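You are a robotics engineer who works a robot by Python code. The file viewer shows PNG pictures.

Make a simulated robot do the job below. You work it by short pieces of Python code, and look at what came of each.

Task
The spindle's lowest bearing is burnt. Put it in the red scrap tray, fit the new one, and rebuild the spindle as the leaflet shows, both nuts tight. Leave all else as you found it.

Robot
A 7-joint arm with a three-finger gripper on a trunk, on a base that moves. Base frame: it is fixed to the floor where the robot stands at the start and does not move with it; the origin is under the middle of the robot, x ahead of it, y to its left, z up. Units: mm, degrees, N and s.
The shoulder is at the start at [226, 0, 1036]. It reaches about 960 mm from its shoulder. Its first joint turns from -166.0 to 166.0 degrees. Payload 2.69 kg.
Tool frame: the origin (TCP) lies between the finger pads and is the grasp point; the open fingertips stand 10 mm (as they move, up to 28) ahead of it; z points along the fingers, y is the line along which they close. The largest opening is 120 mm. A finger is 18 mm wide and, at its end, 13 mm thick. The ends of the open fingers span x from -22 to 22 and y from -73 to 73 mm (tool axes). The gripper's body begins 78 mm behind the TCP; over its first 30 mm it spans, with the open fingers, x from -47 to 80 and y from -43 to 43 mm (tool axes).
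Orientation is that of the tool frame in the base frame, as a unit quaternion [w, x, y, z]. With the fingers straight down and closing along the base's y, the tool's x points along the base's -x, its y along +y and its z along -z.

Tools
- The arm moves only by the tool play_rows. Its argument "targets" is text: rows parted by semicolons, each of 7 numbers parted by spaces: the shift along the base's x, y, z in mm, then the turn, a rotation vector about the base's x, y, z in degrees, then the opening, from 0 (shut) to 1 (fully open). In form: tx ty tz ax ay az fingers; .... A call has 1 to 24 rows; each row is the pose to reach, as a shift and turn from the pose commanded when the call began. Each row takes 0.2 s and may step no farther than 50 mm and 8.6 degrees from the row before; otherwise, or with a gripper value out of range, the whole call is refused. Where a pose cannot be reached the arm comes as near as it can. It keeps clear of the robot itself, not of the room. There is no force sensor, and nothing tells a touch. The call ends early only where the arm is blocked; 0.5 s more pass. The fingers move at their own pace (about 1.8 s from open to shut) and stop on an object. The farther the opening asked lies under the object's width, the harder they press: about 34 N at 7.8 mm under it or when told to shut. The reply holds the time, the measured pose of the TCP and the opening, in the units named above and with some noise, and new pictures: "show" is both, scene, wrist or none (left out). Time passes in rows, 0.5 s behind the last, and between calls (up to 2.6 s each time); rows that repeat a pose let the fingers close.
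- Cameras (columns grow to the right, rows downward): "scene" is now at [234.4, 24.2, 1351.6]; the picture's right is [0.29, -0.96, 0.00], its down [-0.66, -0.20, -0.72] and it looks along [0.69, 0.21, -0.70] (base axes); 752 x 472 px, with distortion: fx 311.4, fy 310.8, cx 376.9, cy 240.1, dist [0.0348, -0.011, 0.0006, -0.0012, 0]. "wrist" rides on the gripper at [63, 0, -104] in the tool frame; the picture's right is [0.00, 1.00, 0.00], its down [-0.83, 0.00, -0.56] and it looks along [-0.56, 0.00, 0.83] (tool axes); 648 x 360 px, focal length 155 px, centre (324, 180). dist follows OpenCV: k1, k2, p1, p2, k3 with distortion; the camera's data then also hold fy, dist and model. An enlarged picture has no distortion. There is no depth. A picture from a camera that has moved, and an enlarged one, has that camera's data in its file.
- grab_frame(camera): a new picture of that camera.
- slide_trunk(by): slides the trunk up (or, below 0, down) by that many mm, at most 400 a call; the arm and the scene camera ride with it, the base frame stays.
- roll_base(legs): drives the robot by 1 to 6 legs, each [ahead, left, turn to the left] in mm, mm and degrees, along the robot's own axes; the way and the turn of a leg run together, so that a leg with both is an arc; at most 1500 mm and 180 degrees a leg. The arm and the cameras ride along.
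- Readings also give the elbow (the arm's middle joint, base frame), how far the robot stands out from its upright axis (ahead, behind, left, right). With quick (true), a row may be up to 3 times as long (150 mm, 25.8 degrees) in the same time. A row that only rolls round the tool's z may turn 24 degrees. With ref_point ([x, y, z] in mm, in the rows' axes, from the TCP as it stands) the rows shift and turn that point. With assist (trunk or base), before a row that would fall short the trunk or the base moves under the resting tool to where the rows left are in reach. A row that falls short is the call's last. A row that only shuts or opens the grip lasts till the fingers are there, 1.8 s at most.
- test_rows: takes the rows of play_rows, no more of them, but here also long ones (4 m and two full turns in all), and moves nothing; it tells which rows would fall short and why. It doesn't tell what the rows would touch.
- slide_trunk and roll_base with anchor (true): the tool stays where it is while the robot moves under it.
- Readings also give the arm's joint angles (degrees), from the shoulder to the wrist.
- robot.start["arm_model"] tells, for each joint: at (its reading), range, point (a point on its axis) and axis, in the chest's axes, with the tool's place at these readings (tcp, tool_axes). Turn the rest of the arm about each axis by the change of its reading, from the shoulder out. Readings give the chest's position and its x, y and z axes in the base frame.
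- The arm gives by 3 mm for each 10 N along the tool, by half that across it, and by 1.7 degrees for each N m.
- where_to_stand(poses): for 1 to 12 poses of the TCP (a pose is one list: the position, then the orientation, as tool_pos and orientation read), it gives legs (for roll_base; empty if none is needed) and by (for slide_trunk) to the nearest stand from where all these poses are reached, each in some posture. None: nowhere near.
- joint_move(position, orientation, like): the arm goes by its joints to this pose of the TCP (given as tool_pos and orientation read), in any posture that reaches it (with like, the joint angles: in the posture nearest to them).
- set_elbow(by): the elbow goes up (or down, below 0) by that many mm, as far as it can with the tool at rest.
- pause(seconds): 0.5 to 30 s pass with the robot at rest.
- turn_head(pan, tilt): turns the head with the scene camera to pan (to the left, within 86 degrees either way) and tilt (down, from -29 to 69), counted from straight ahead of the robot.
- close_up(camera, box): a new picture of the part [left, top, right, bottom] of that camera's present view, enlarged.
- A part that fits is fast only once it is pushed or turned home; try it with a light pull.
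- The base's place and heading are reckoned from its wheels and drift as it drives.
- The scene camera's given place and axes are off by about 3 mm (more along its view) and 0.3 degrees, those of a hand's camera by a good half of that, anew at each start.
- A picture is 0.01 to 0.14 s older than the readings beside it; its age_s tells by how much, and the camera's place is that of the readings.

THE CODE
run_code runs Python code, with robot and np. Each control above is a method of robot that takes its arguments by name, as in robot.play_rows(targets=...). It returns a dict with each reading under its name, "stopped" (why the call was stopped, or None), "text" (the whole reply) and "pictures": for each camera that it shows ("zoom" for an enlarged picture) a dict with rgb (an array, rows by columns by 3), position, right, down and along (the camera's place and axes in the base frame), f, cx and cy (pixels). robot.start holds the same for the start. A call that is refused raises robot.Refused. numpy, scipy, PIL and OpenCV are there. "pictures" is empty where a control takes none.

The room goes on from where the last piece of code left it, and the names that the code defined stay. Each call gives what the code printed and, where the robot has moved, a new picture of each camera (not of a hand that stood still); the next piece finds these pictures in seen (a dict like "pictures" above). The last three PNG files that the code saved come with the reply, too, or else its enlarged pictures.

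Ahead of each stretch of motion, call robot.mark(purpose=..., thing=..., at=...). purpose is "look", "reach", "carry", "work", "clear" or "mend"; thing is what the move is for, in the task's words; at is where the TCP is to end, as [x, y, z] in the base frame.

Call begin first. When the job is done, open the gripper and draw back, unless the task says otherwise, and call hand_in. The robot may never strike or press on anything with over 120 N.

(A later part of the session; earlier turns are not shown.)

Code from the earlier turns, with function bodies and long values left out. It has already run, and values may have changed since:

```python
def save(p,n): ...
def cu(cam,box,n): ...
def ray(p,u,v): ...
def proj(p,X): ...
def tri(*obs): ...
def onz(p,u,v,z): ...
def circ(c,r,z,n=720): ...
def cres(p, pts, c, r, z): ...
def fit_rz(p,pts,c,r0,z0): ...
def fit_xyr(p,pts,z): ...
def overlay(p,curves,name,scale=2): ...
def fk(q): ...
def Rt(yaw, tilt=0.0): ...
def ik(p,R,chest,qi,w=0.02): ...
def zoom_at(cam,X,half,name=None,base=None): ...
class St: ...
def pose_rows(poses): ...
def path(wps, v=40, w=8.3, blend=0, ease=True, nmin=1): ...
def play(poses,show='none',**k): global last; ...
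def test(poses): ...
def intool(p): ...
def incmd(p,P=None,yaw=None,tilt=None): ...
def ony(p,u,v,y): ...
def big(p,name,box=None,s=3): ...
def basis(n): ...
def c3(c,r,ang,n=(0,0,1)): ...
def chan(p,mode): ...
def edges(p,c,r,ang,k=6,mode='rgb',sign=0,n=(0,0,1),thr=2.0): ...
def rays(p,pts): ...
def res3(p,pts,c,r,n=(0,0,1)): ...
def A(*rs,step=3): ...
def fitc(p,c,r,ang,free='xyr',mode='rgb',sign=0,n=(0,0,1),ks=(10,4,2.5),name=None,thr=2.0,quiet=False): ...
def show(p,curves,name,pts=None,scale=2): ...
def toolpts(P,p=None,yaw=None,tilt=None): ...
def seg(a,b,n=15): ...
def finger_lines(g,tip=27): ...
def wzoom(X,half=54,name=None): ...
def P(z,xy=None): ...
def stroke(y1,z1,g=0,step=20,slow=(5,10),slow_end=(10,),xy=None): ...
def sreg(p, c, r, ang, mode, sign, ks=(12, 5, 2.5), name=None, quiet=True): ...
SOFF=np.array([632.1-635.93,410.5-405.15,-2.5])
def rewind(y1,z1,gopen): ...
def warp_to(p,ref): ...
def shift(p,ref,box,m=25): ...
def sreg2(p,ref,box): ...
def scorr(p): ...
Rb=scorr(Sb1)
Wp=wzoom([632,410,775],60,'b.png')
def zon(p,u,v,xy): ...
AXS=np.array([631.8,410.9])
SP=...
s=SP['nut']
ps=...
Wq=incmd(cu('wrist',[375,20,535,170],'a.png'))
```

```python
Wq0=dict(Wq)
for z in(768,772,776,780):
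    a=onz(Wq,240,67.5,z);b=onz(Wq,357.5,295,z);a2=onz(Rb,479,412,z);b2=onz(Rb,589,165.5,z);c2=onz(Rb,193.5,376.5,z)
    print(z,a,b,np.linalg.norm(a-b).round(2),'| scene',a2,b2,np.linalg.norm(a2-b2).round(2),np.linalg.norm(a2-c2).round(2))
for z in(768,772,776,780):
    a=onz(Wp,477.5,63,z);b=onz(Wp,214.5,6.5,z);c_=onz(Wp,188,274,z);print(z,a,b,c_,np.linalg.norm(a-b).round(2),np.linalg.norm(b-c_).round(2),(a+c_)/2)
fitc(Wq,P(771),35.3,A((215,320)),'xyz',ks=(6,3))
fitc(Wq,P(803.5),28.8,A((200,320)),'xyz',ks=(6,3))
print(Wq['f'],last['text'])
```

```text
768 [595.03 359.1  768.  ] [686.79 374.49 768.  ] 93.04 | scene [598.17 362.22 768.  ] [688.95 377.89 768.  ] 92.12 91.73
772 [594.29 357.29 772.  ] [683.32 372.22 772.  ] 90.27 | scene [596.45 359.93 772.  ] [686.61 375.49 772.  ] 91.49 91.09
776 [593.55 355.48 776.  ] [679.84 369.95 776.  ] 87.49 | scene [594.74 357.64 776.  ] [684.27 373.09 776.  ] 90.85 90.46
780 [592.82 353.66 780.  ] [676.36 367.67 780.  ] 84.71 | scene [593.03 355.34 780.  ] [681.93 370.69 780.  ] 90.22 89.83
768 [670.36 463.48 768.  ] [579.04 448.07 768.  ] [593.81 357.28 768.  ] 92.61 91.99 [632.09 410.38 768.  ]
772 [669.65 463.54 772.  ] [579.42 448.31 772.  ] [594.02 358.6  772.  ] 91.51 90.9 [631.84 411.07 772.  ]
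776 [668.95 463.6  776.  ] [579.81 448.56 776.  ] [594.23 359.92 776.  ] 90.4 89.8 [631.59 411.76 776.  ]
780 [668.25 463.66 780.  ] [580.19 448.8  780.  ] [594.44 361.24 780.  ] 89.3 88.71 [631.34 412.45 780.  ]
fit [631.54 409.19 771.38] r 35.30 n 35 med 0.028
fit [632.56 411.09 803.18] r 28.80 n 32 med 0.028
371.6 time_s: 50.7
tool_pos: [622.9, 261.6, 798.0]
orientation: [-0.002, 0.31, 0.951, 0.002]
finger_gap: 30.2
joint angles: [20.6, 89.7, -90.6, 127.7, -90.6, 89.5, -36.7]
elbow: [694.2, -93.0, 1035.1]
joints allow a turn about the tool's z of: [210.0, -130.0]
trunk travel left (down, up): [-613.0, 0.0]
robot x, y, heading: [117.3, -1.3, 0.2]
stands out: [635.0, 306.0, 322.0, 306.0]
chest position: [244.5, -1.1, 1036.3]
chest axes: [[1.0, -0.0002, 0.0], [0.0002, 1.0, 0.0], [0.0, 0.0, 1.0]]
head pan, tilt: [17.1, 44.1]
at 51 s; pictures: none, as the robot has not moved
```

```python
r=play([(P(z,s),144,0,0) for z in(794,790.5,788,787)])
Wq2=incmd(cu('wrist',[375,20,535,170],'a.png'))
for p in(Wq0,Wq2):
    fitc(p,[631.54,409.19,771.38],35.3,A((215,320)),'z',ks=(16,6,3))
    fitc(p,[632.56,411.09,803.18],28.8,A((200,320)),'z',ks=(16,6,3))
Wn2=wzoom(P(775,s),70,'b.png')
```

```text
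t 51.7 cmd [620. 262. 787.] 144 0 dpos [2.1 0.6 1.2] drot [ 0.25  0.04 -0.11] gap 30.2 q [20.4, 89.2, -91.7, 127.6, -91.8, 88.9, -36.5] chest z 1036.5
fit [631.54 409.19 771.38] r 35.30 n 35 med 0.054
fit [632.56 411.09 803.18] r 28.80 n 32 med 0.035
fit [631.54 409.19 767.3 ] r 35.30 n 34 med 0.183
fit [632.56 411.09 798.65] r 28.80 n 18 med 0.194
at 52 s; pictures: scene, wrist, a.png, b.png
```

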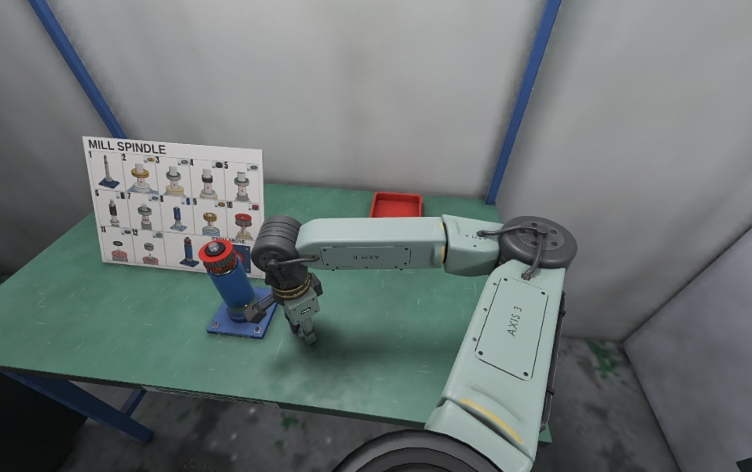

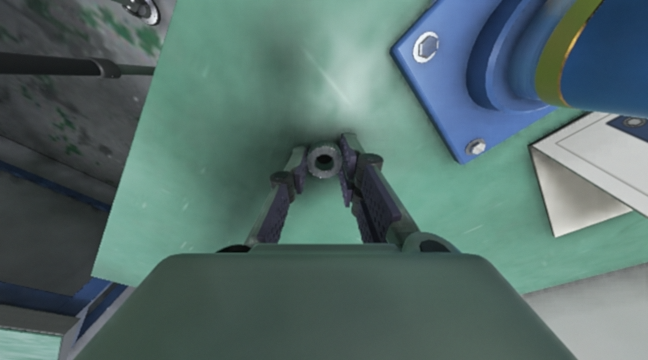

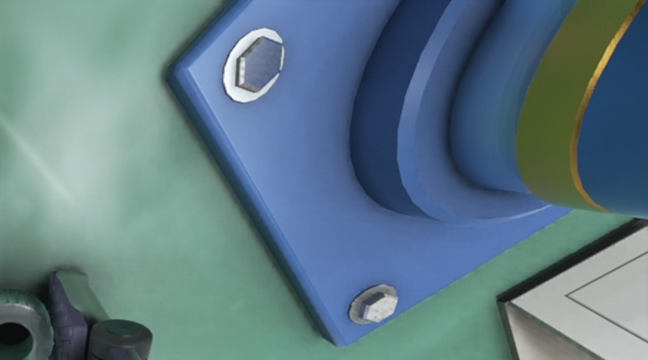

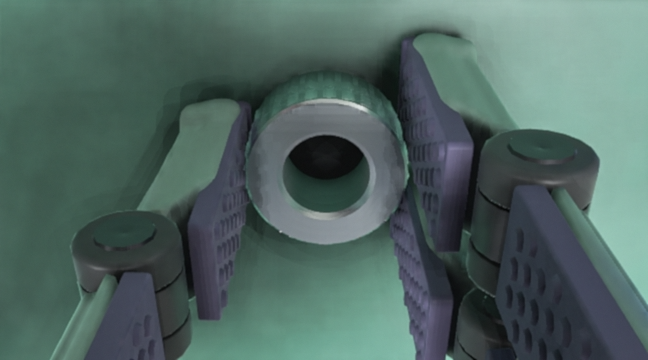

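```python
ZT=760.2
robot.mark(purpose='clear',thing='top nut',at=P(830,s).tolist())
r=play([(P(791,s),144,0,0),(P(791,s),144,0,44)])
Wn3=wzoom(P(775,s),60)
fitc(Wn3,P(776.2,s),15.05,A((0,360)),'xyr',ks=(8,3))
robot.mark(purpose='reach',thing='pulley with its washer',at=P(959).tolist())
ps=path([(P(850,s),144,0,50),(P(1000,s+[3,30]),144,0,70),(P(1020,AXS-[2,25]),144,0,72),(P(1005),144,0,72),(P(959),144,0,70)],v=[35,45,40,20,16],blend=0.7)
print(len(ps));r=play(ps)
Wpu=wzoom(P(956),70)
fitc(Wpu,P(956),27.53,A((0,360)),'xyr','red',-1,ks=(10,4,2.5))
fitc(Wpu,P(956),27.5,A((0,360)),'xyz','red',-1,ks=(10,4,2.5))
fitc(Wpu,P(960.5),16.8,A((0,360)),'xyr','red',1,ks=(10,4,2.5))
fitc(Wpu,P(969.5),6.3,A((0,360)),'xyr',ks=(6,3),name='b.png')
Spu=zoom_at('scene',[635,405,955],52,'a.png')
```

```text
t 52.5 cmd [620. 262. 791.] 144 0 dpos [2.  0.4 0.2] drot [ 0.36  0.   -0.11] gap 43.9 q [20.4, 89.4, -91.6, 127.7, -91.6, 88.9, -36.5] chest z 1036.3
fit [620.14 262.64 776.2 ] r 15.00 n 107 med 0.058
13
t 55.7 cmd [631.8 410.9 959. ] 144.0 0.0 dpos [ 1.   0.8 -0.8] drot [ 0.07 -0.14 -0.  ] gap 70.5 q [-3.7, 106.5, -80.8, 97.7, -72.3, 96.4, -40.1] chest z 1035.5
fit [631.52 411.19 956.  ] r 27.31 n 116 med 0.044
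fit [631.87 410.93 955.24] r 27.50 n 116 med 0.043
fit [631.51 411.26 960.5 ] r 16.52 n 120 med 0.040
fit [631.4  411.38 969.5 ] r 6.33 n 112 med 0.022
at 56 s; pictures: scene, wrist, b.png, a.png
```

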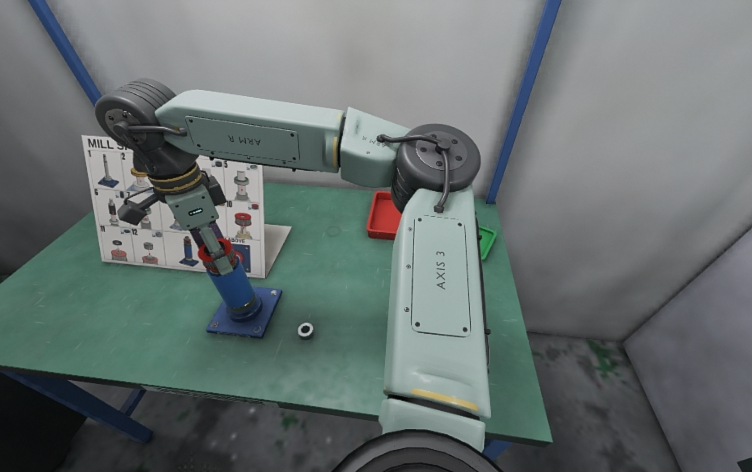

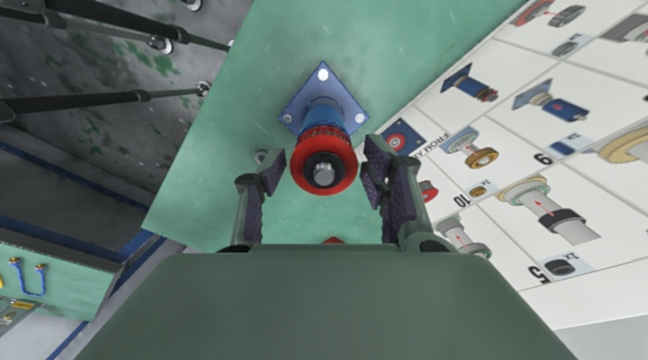

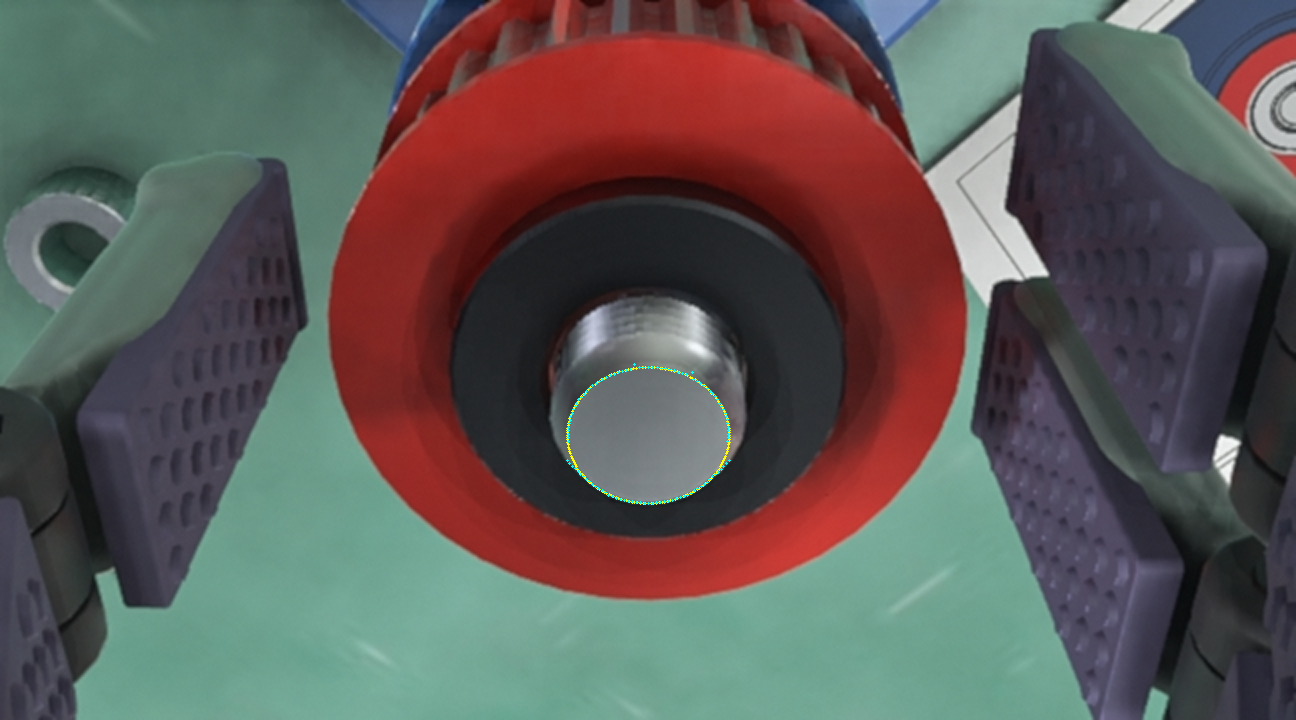

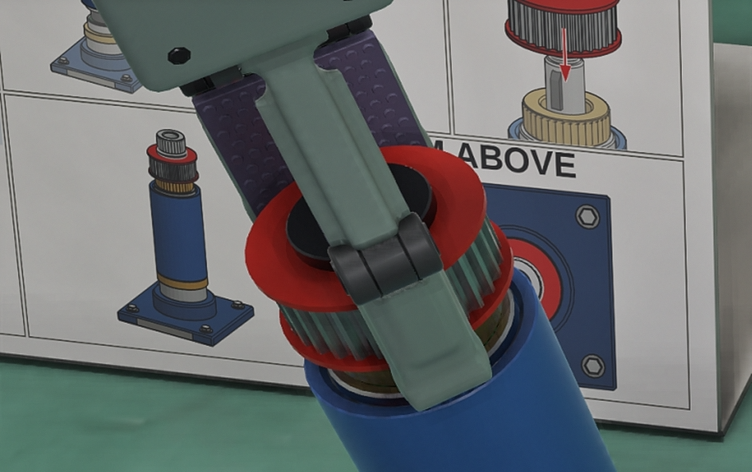

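```python
AXS=np.array([631.85,410.95])
r=play([(P(959),144,0,0)])
REF={}
def wfix(box=(254,130,394,208)): return incmd(cu('wrist',list(box),'w.png'))
REF['pulley']=wfix();save(REF['pulley'],'a.png')
fitc(REF['pulley'],P(955.2),27.5,A((90,200),(270,380)),'xyz','red',-1,ks=(10,4,2.5))
fitc(REF['pulley'],P(968.7),6.38,A((0,360)),'xy',ks=(6,3))
robot.mark(purpose='carry',thing='pulley with its washer',at=P(788,SP['pulley']).tolist())
r=play(path([(P(1012),144,0,0)],v=10))
Wl=wfix();save(Wl,'b.png')
fitc(Wl,P(955.2+53),27.5,A((90,200),(270,380)),'xyz','red',-1,ks=(10,4,2.5))
fitc(Wl,P(959.7+53),16.6,A((0,360)),'xy','red',1,ks=(10,4,2.5))
Sl=zoom_at('scene',[635,405,965],52,'c.png')
```

```text
t 56.7 cmd [631.85 410.95 959.  ] 144 0 dpos [ 0.75  0.45 -0.6 ] drot [ 0.07 -0.14 -0.  ] gap 54.9 q [-3.7, 106.5, -80.8, 97.7, -72.3, 96.4, -40.1] chest z 1035.5
fit [632.03 411.75 955.49] r 27.50 n 74 med 0.056
fit [631.95 411.42 968.7 ] r 6.38 n 112 med 0.025
t 58.4 cmd [ 631.85  410.95 1012.  ] 144.0 0.0 dpos [1.35 1.95 0.1 ] drot [ 0.07 -0.14 -0.  ] gap 54.9 q [-4.6, 110.3, -77.2, 93.4, -68.6, 100.6, -41.6] chest z 1035.5
fit [ 632.02  411.72 1008.48] r 27.50 n 74 med 0.046
fit [ 632.17  411.58 1012.7 ] r 16.60 n 120 med 0.043
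at 58 s; pictures: scene, wrist, w.png, b.png, c.png
```

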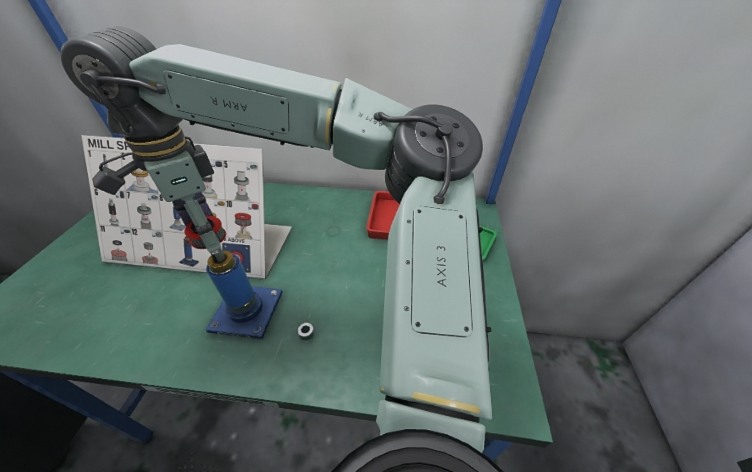

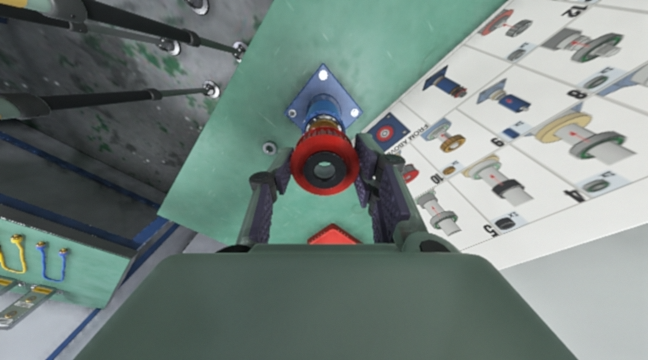

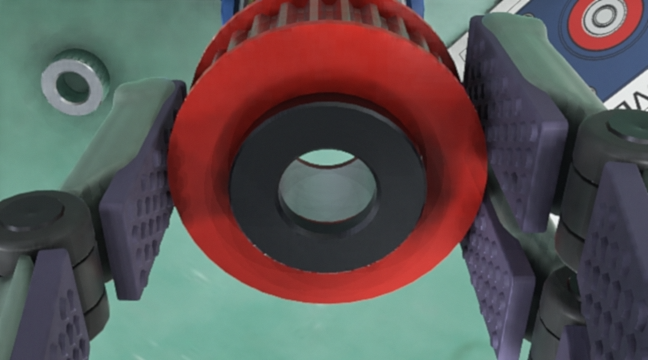

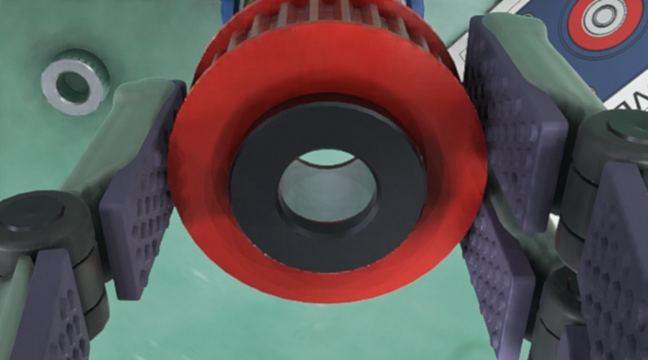

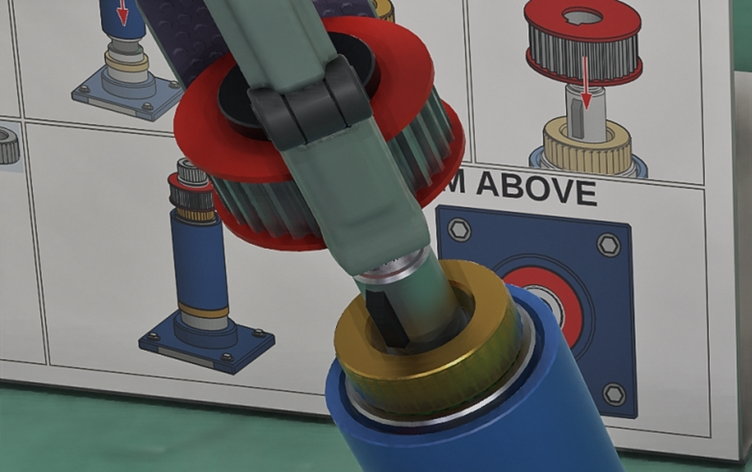

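```python
REF['pulley_up']=Wl;REF['pulley_scene']=Sl
s=SP['pulley']
ps=path([(P(1012,AXS+(s-AXS)*0.45),144,0,0),(P(900,s),144,0,0),(P(805,s),144,0,0),(P(790,s),144,0,0),(P(787.2,s),144,0,0)],v=[30,40,38,12,4],blend=0.9)
print(len(ps));r=play(ps)
Wd=wfix()
fitc(Wd,P(784,s+[.17,.8]),27.5,A((90,200),(270,380)),'xyz','red',-1,ks=(10,4,2.5))
Sk=zoom_at('scene',[635,405,940],45,'a.png');big(Sk,'a.png',s=2)
```

```text
12
t 61.1 cmd [712.  250.  787.2] 144.0 0.0 dpos [-0.3  0.6  1.1] drot [-0.  0. -0.] gap 54.9 q [23.3, 91.6, -92.9, 115.2, -89.8, 86.7, -52.0] chest z 1035.5
fit [712.23 250.65 783.62] r 27.50 n 74 med 0.047
at 61 s; pictures: scene, wrist, w.png, a.png
```

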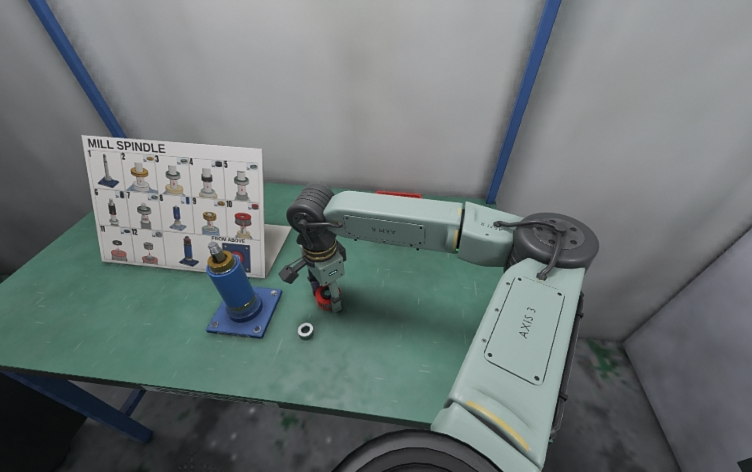

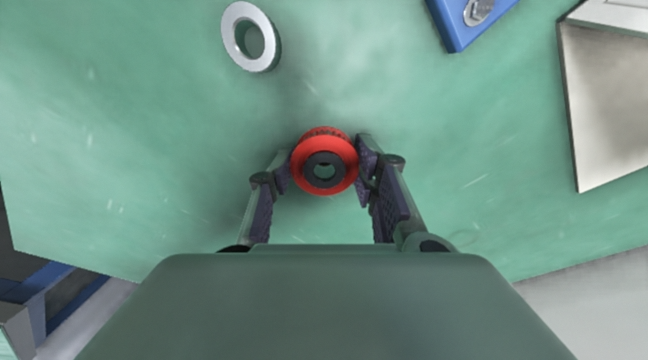

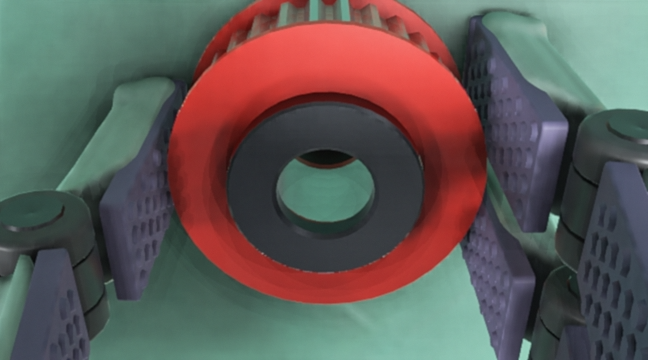

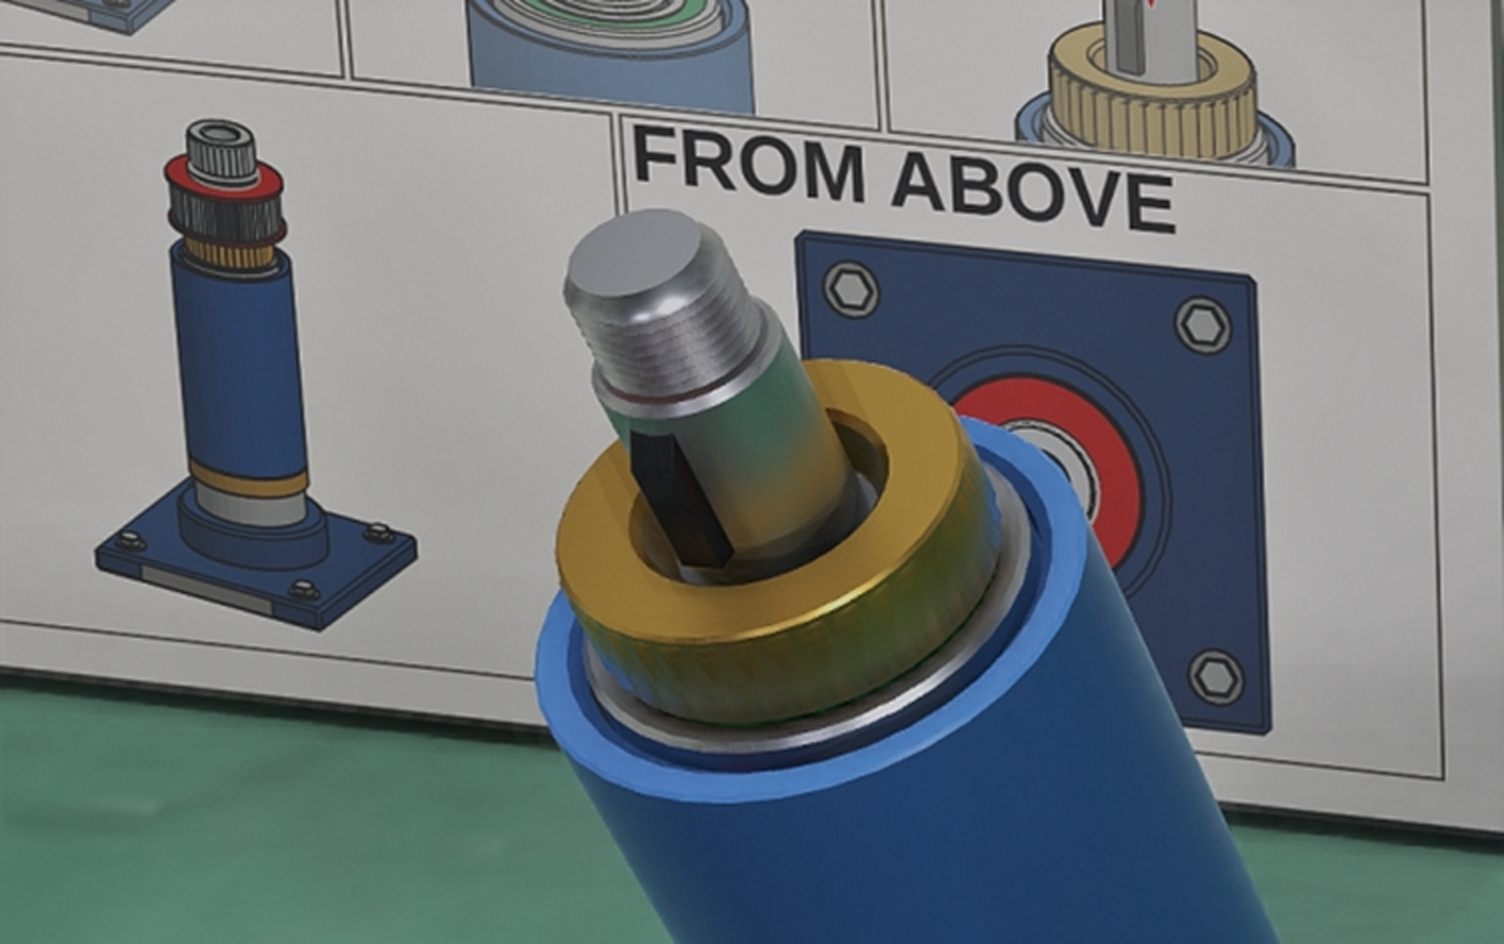

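```python
Rk=sreg(Sk,P(968.7),6.38,A((0,360)),'rgb',0,ks=(14,6,3),quiet=False)
fitc(Rk,P(931),21,A((0,360)),'zr',ks=(10,4,2.5))
fitc(Rk,P(915.3),28.5,A((130,350)),'zr',ks=(8,4,2.5))
fitc(Rk,P(916.5),23.3,A((160,320)),'zr',ks=(8,4,2.5))
show(Rk,[c3(P(z),r_,A((130,340),step=4)) for z,r_ in[(966.5,8),(956,8),(953.5,10),(931,21),(931,13.3),(917,21),(917,23.5),(915.3,28.5),(915.3,25)]],'a.png')
robot.mark(purpose='clear',thing='pulley',at=P(830,s).tolist())
r=play([(P(787.7,s),144,0,70)])
Wd2=wfix();REF['pulley_down']=Wd2
fitc(Wd2,P(784,s+[.17,.8]),27.5,A((0,360)),'xyz','red',-1,ks=(10,4,2.5))
robot.mark(purpose='reach',thing='brass nut',at=P(948).tolist())
ps=path([(P(850,s),144,0,70),(P(1000,s+[-15,40]),60,0,66),(P(1018,AXS+[12,-25]),-30,0,60),(P(1003),-55,0,58),(P(952),-65,0,56)],v=[35,45,40,20,16],w=16,blend=0.7)
print(len(ps));r=play(ps,quick=True)
Wb=wfix()
fitc(Wb,P(931),21,A((0,360)),'zr',ks=(10,4,2.5))
fitc(Wb,P(968.7),6.38,A((0,360)),'xy',ks=(6,3))
fitc(Wb,P(915.3),28.5,A((-110,-20)),'z',ks=(8,4,2.5),name='b.png')
Sb_=zoom_at('scene',[635,405,935],50,'c.png')
```

```text
reg [-4.13  5.37 -2.7 ] 117 0.022
fit [631.85 410.95 931.5 ] r 20.65 n 106 med 0.060
fit [631.85 410.95 915.04] r 28.52 n 70 med 0.034
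fit [631.85 410.95 916.7 ] r 23.13 n 54 med 0.027
t 61.8 cmd [712.  250.  787.7] 144 0 dpos [-0.3  0.6  0.6] drot [-0.04 -0.11 -0.  ] gap 69.9 q [23.3, 91.6, -92.9, 115.2, -89.7, 86.7, -52.0] chest z 1035.5
fit [712.18 250.59 782.82] r 27.50 n 120 med 0.046
19
t 66.1 cmd [631.85 410.95 952.  ] -65.0 0.0 dpos [ 2.15 -1.35 -0.8 ] drot [-0.16 -0.04 -0.09] gap 56.5 q [-3.1, 111.9, -86.2, 98.0, -67.7, 90.6, 167.0] chest z 1035.4
fit [631.85 410.95 931.7 ] r 20.43 n 98 med 0.117
fit [631.76 410.89 968.7 ] r 6.38 n 114 med 0.073
fit [631.85 410.95 918.67] r 28.50 n 3 med 0.062
at 66 s; pictures: scene, wrist, w.png, b.png, c.png
```

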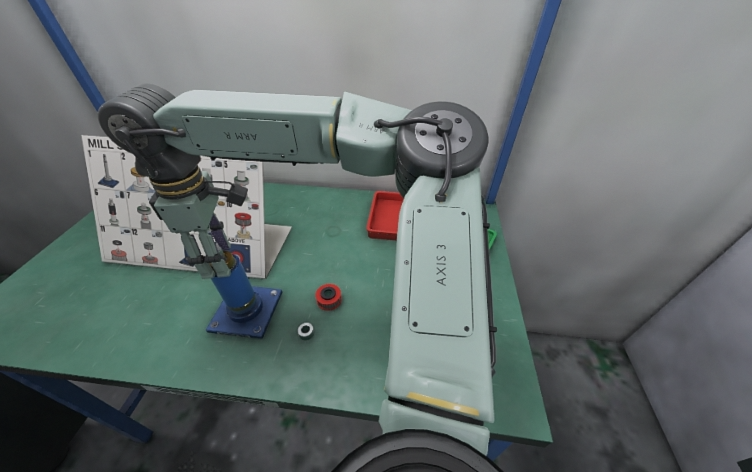

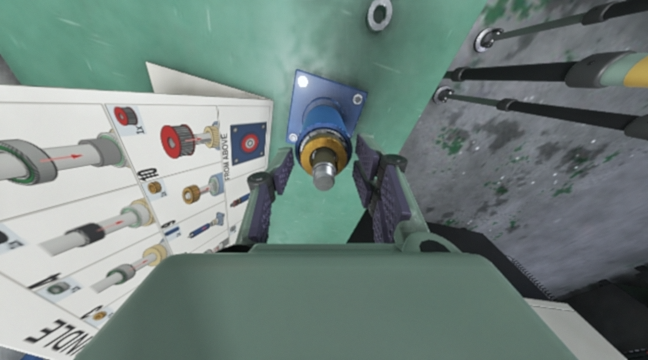

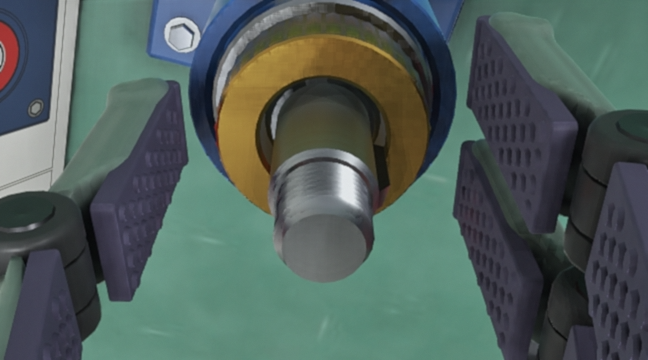

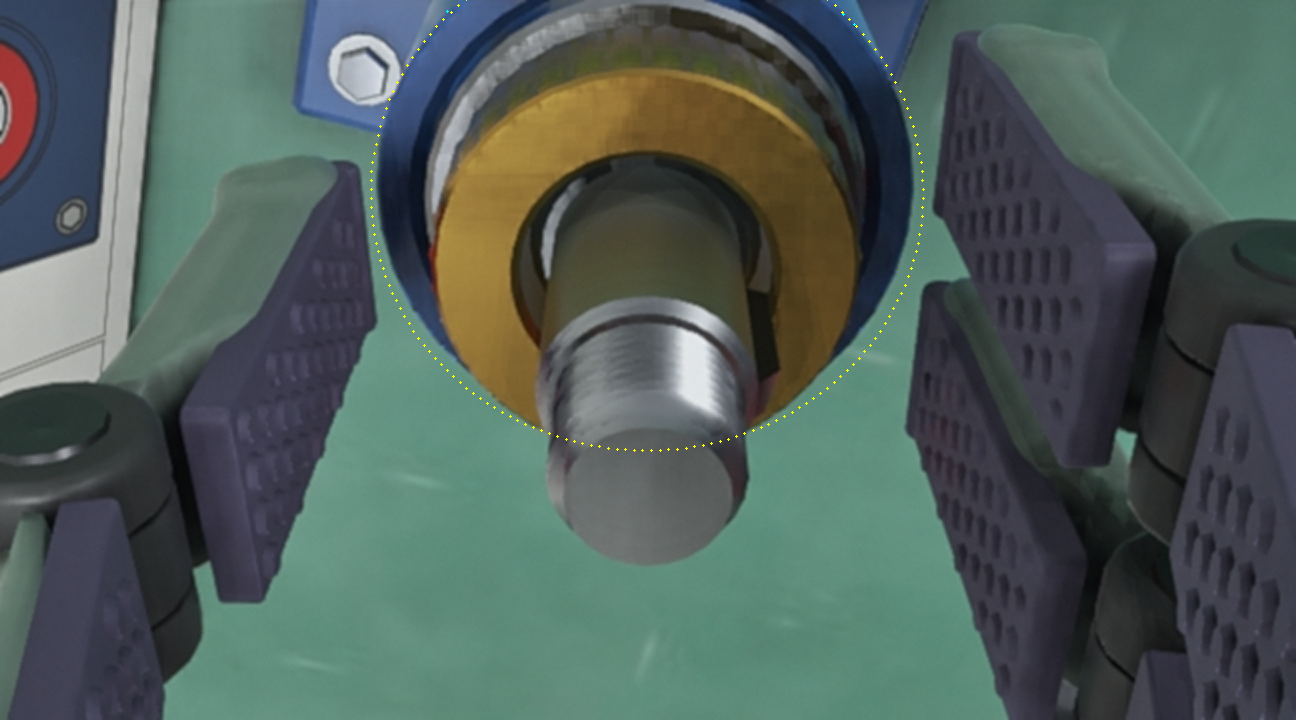

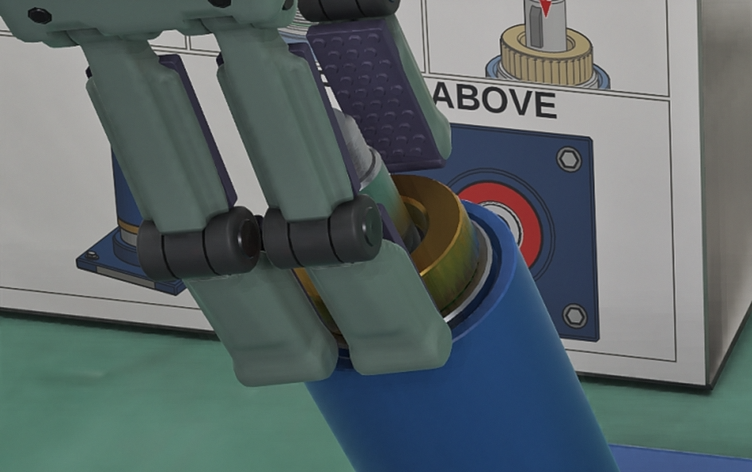

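```python
ZT=759.3
r=play([(P(948.5),-65,0,50),(P(947.5),-65,0,45),(P(947.5),-65,0,0)])
REF['bnut0']=wfix()
fitc(REF['bnut0'],P(931.5),20.5,A((-150,20)),'xyr',ks=(8,4,2.5))
robot.mark(purpose='work',thing='brass nut',at=P(949).tolist())
r=play(stroke(260,949))
Sx=zoom_at('scene',[635,405,940],45)
Rx=sreg(Sx,P(915.04),28.52,A((235,350)),'rgb',0,ks=(10,5,3),quiet=False)
fitc(Rx,P(933),20.65,A((-100,20)),'z',ks=(10,4,2.5),name='a.png')
Wx=wfix()
fitc(Wx,P(968.7),6.38,A((0,360)),'xy',ks=(6,3))
```

```text
t 67.5 cmd [631.85 410.95 947.5 ] -65 0 dpos [ 2.05  0.55 -0.4 ] drot [ 0.   -0.   -0.09] gap 40.6 q [-3.1, 111.6, -86.6, 98.3, -68.1, 90.1, 167.2] chest z 1035.4
fit [631.32 411.22 931.5 ] r 21.09 n 43 med 0.071
t 71.5 cmd [631.85 410.95 949.  ] 260.0 0 dpos [ 1.65 -1.05  0.9 ] drot [0.01 0.16 0.02] gap 40.6 q [-4.6, 100.6, -77.7, 98.5, -77.4, 100.4, -154.7] chest z 1038.0
reg [-4.44  4.89 -3.29] 33 0.091
fit [631.85 410.95 931.83] r 20.65 n 33 med 0.065
fit [631.5  410.88 968.7 ] r 6.38 n 118 med 0.071
at 72 s; pictures: scene, wrist, a.png, w.png
```

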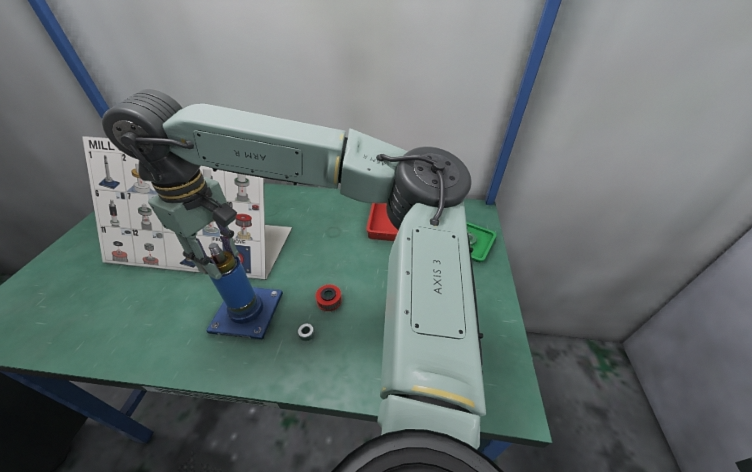

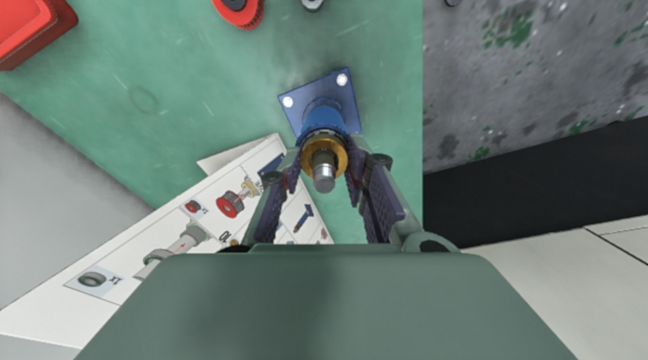

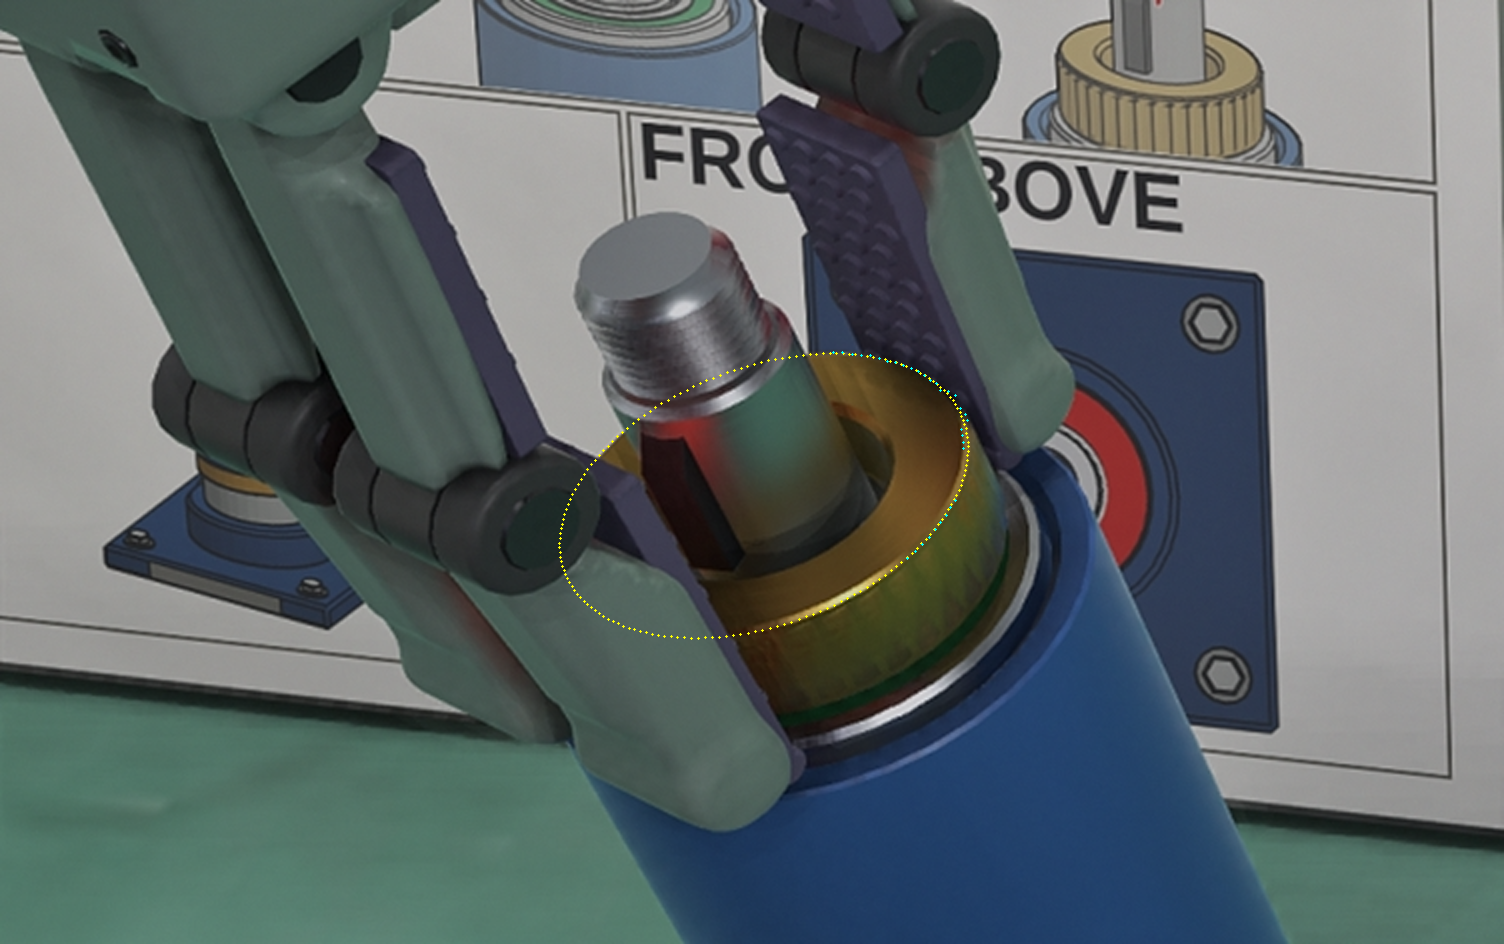

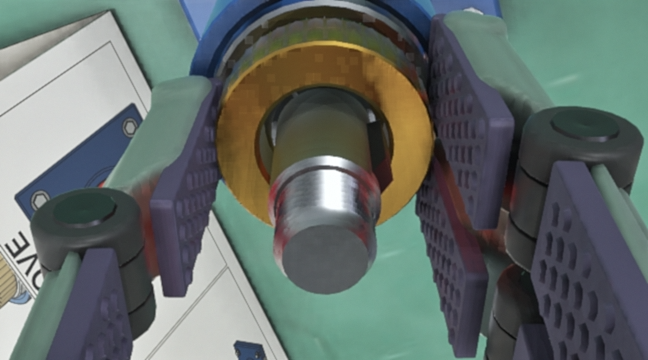

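```python
def bn_height(zg,name=None):
    S_=zoom_at('scene',[635,405,940],45)
    R_=sreg(S_,P(968.7),6.38,A((0,360)),'rgb',0,ks=(14,6,3))
    return fitc(R_,P(zg),20.65,A((-110,0)),'z',ks=(14,5,2.5),name=name,quiet=True)[0][2]
zb=bn_height(933);print('after 1:',zb)
for k in(2,3):
    zg=947.5+(zb-931.5)
    play(rewind(-65,zg,51))
    play(stroke(260,zg+1.8,slow=(10,))+[(P(zg+4.2),260,0,0)])
    z2=bn_height(zb+2,'a.png');print('after',k,z2);d=z2-zb;zb=z2
    if d>2.6: break
```

```text
after 1: 932.7590699933024
t 76.3 cmd [631.85 410.95 948.76] -65 0 dpos [ 1.75 -0.65  0.84] drot [-0.1   0.06 -0.35] gap 41.0 q [-3.0, 114.0, -88.8, 98.4, -66.1, 87.6, 166.5] chest z 1037.1
t 80.3 cmd [631.85 410.95 952.96] 260 0 dpos [ 2.95 -0.15 -3.46] drot [ 0.15 -0.18 -0.23] gap 41.0 q [-4.8, 99.6, -76.5, 98.5, -78.3, 101.6, -154.2] chest z 1037.1
after 2 934.144871016644
t 85.3 cmd [631.85 410.95 950.14] -65 0 dpos [ 2.95  0.15 -0.24] drot [ 0.16  0.04 -0.19] gap 41.0 q [-2.9, 112.4, -86.9, 98.3, -67.4, 89.5, 167.0] chest z 1034.3
t 89.4 cmd [631.85 410.95 954.34] 260 0 dpos [ 2.75  0.85 -1.74] drot [ 0.24 -0.1  -0.07] gap 41.0 q [-4.3, 101.9, -77.9, 98.3, -76.4, 99.8, -154.8] chest z 1034.4
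after 3 935.492623950724
at 89 s; pictures: scene, wrist, a.png
```

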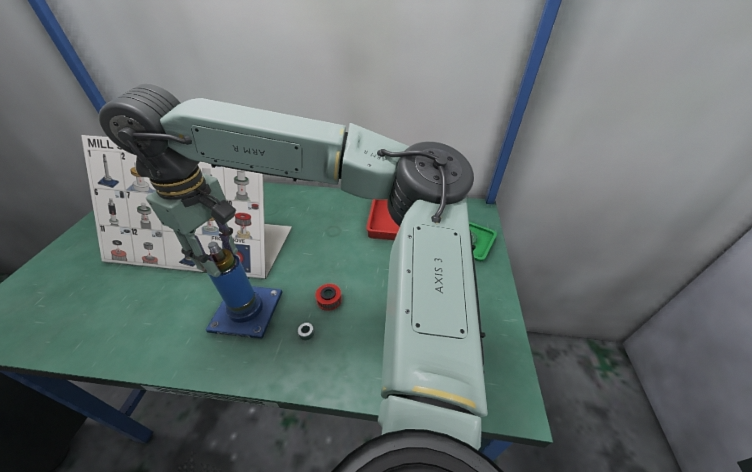

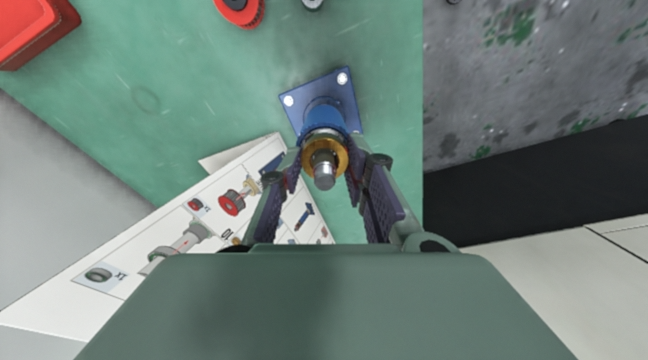

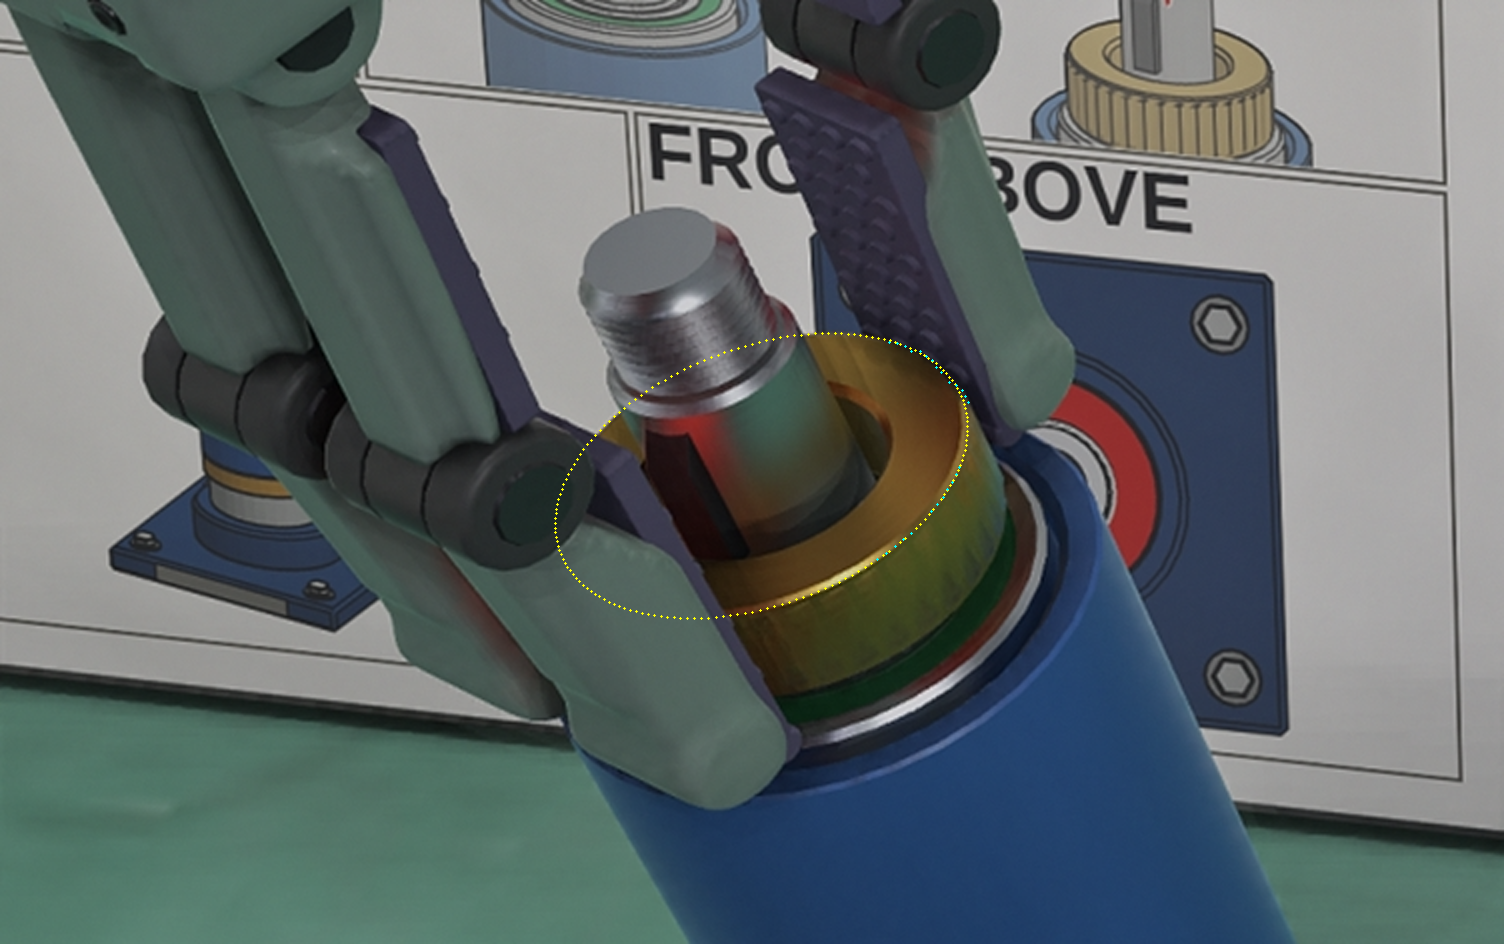

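```python
zg=947.5+(zb-931.5)
play(rewind(-65,zg,51))
play(stroke(260,zg+1.8,slow=(10,))+[(P(zg+4.2),260,0,0)])
z2=bn_height(zb+2,'a.png');print('after 4',z2);d=z2-zb;zb=z2
if d<2.6:
    zg=947.5+(zb-931.5)
    play(rewind(-65,zg,51))
    Wg=wfix();fitc(Wg,P(968.7),6.38,A((0,360)),'xyz',ks=(6,3))
    play(stroke(144,zg+4,slow=(10,)))
    Wx=wfix();fitc(Wx,P(968.7),6.38,A((0,360)),'z',ks=(12,6,3))
    Sx=zoom_at('scene',[635,405,940],45,'a.png')
```

```text
t 94.2 cmd [631.85 410.95 951.49] -65 0 dpos [2.85 0.65 0.81] drot [ 0.13 -0.22 -0.09] gap 40.7 q [-2.9, 112.5, -86.8, 98.4, -67.5, 89.6, 166.9] chest z 1034.6
t 98.2 cmd [631.85 410.95 955.69] 260 0 dpos [ 2.15  0.15 -3.39] drot [-0.09 -0.07  0.18] gap 40.7 q [-4.7, 101.2, -77.4, 98.2, -77.0, 100.8, -154.7] chest z 1036.4
after 4 936.8078819592178
t 103.2 cmd [631.85 410.95 952.81] -65 0 dpos [ 2.15  0.85 -0.01] drot [ 0.25 -0.03 -0.35] gap 40.7 q [-2.9, 114.4, -88.5, 98.2, -65.7, 87.8, 166.3] chest z 1036.9
fit [631.28 410.58 967.9 ] r 6.38 n 114 med 0.027
t 106.1 cmd [631.85 410.95 956.81] 144.0 0 dpos [ 1.45  0.65 -0.61] drot [ 0.07 -0.14 -0.11] gap 40.7 q [-4.6, 102.3, -77.7, 97.8, -76.0, 100.2, -38.9] chest z 1035.6
fit [631.85 410.95 968.25] r 6.38 n 111 med 0.081
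at 106 s; pictures: scene, wrist, w.png, a.png
```

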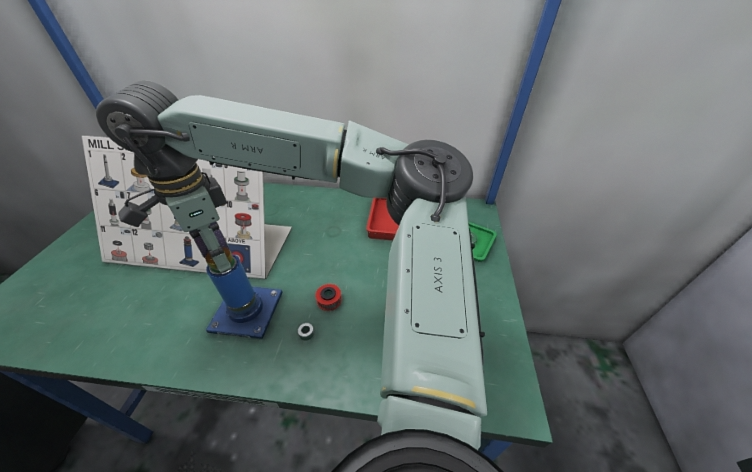

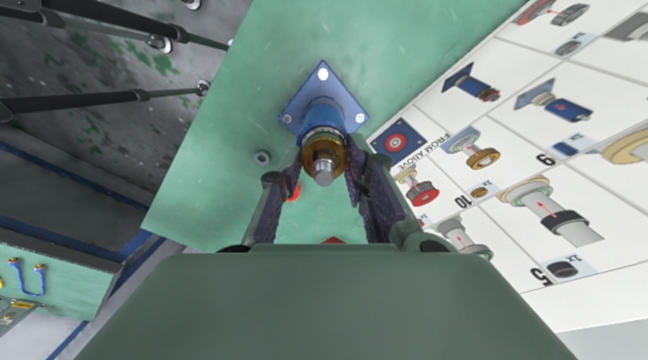

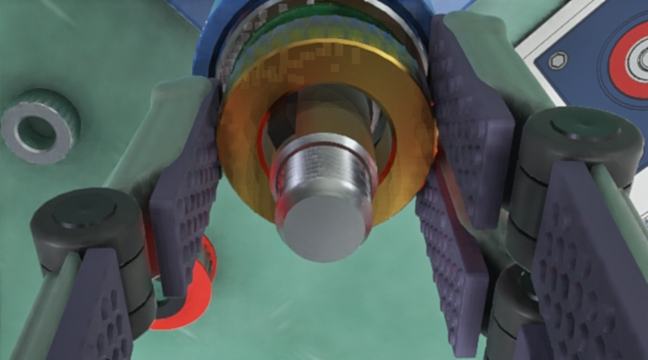

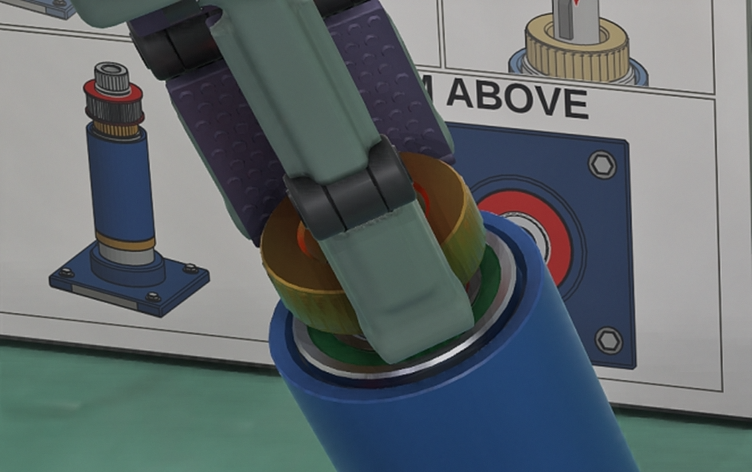

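```python
REF['bnut']=Wx
f=fitc(Wx,P(940.8),20.6,A((85,205),(275,300),(350,375)),'xy',ks=(8,4,2.5))
f2=fitc(Wx,P(968.4),6.38,A((0,360)),'xy',ks=(6,3))
s=SP['bnut'];zp=ZT+30.3
robot.mark(purpose='carry',thing='brass nut',at=P(zp,s).tolist())
a=AXS-np.array([0.25,0.4])
ps=path([(P(965,a),144,0,0),(P(1018,a),144,0,0),(P(1012,AXS+(s-AXS)*0.4),144,0,0),(P(880,s),144,0,0),(P(zp+18,s),144,0,0),(P(zp+3,s),144,0,0),(P(zp-0.5,s),144,0,0)],v=[8,12,40,45,38,12,4],blend=0.7)
print(len(ps));r=play(ps)
W1_=wfix();f=fitc(W1_,P(zp-0.5-16,s+[.3,.6]),20.6,A((85,205),(275,375)),'xyz',ks=(8,4,2.5))
Sk2=zoom_at('scene',[635,405,935],45,'a.png');big(Sk2,'a.png',s=2)
```

```text
fit [632.09 411.13 940.8 ] r 20.60 n 46 med 0.114
fit [631.85 411.14 968.4 ] r 6.38 n 110 med 0.040
18
t 110.1 cmd [662.  172.  789.1] 144.0 0.0 dpos [ 0.4  0.6 -0.4] drot [ 0.07 -0.14 -0.11] gap 40.7 q [37.0, 88.5, -91.2, 131.3, -92.0, 90.0, -49.7] chest z 1035.3
fit [663.22 171.96 770.48] r 20.60 n 64 med 0.033
at 110 s; pictures: scene, wrist, w.png, a.png
```

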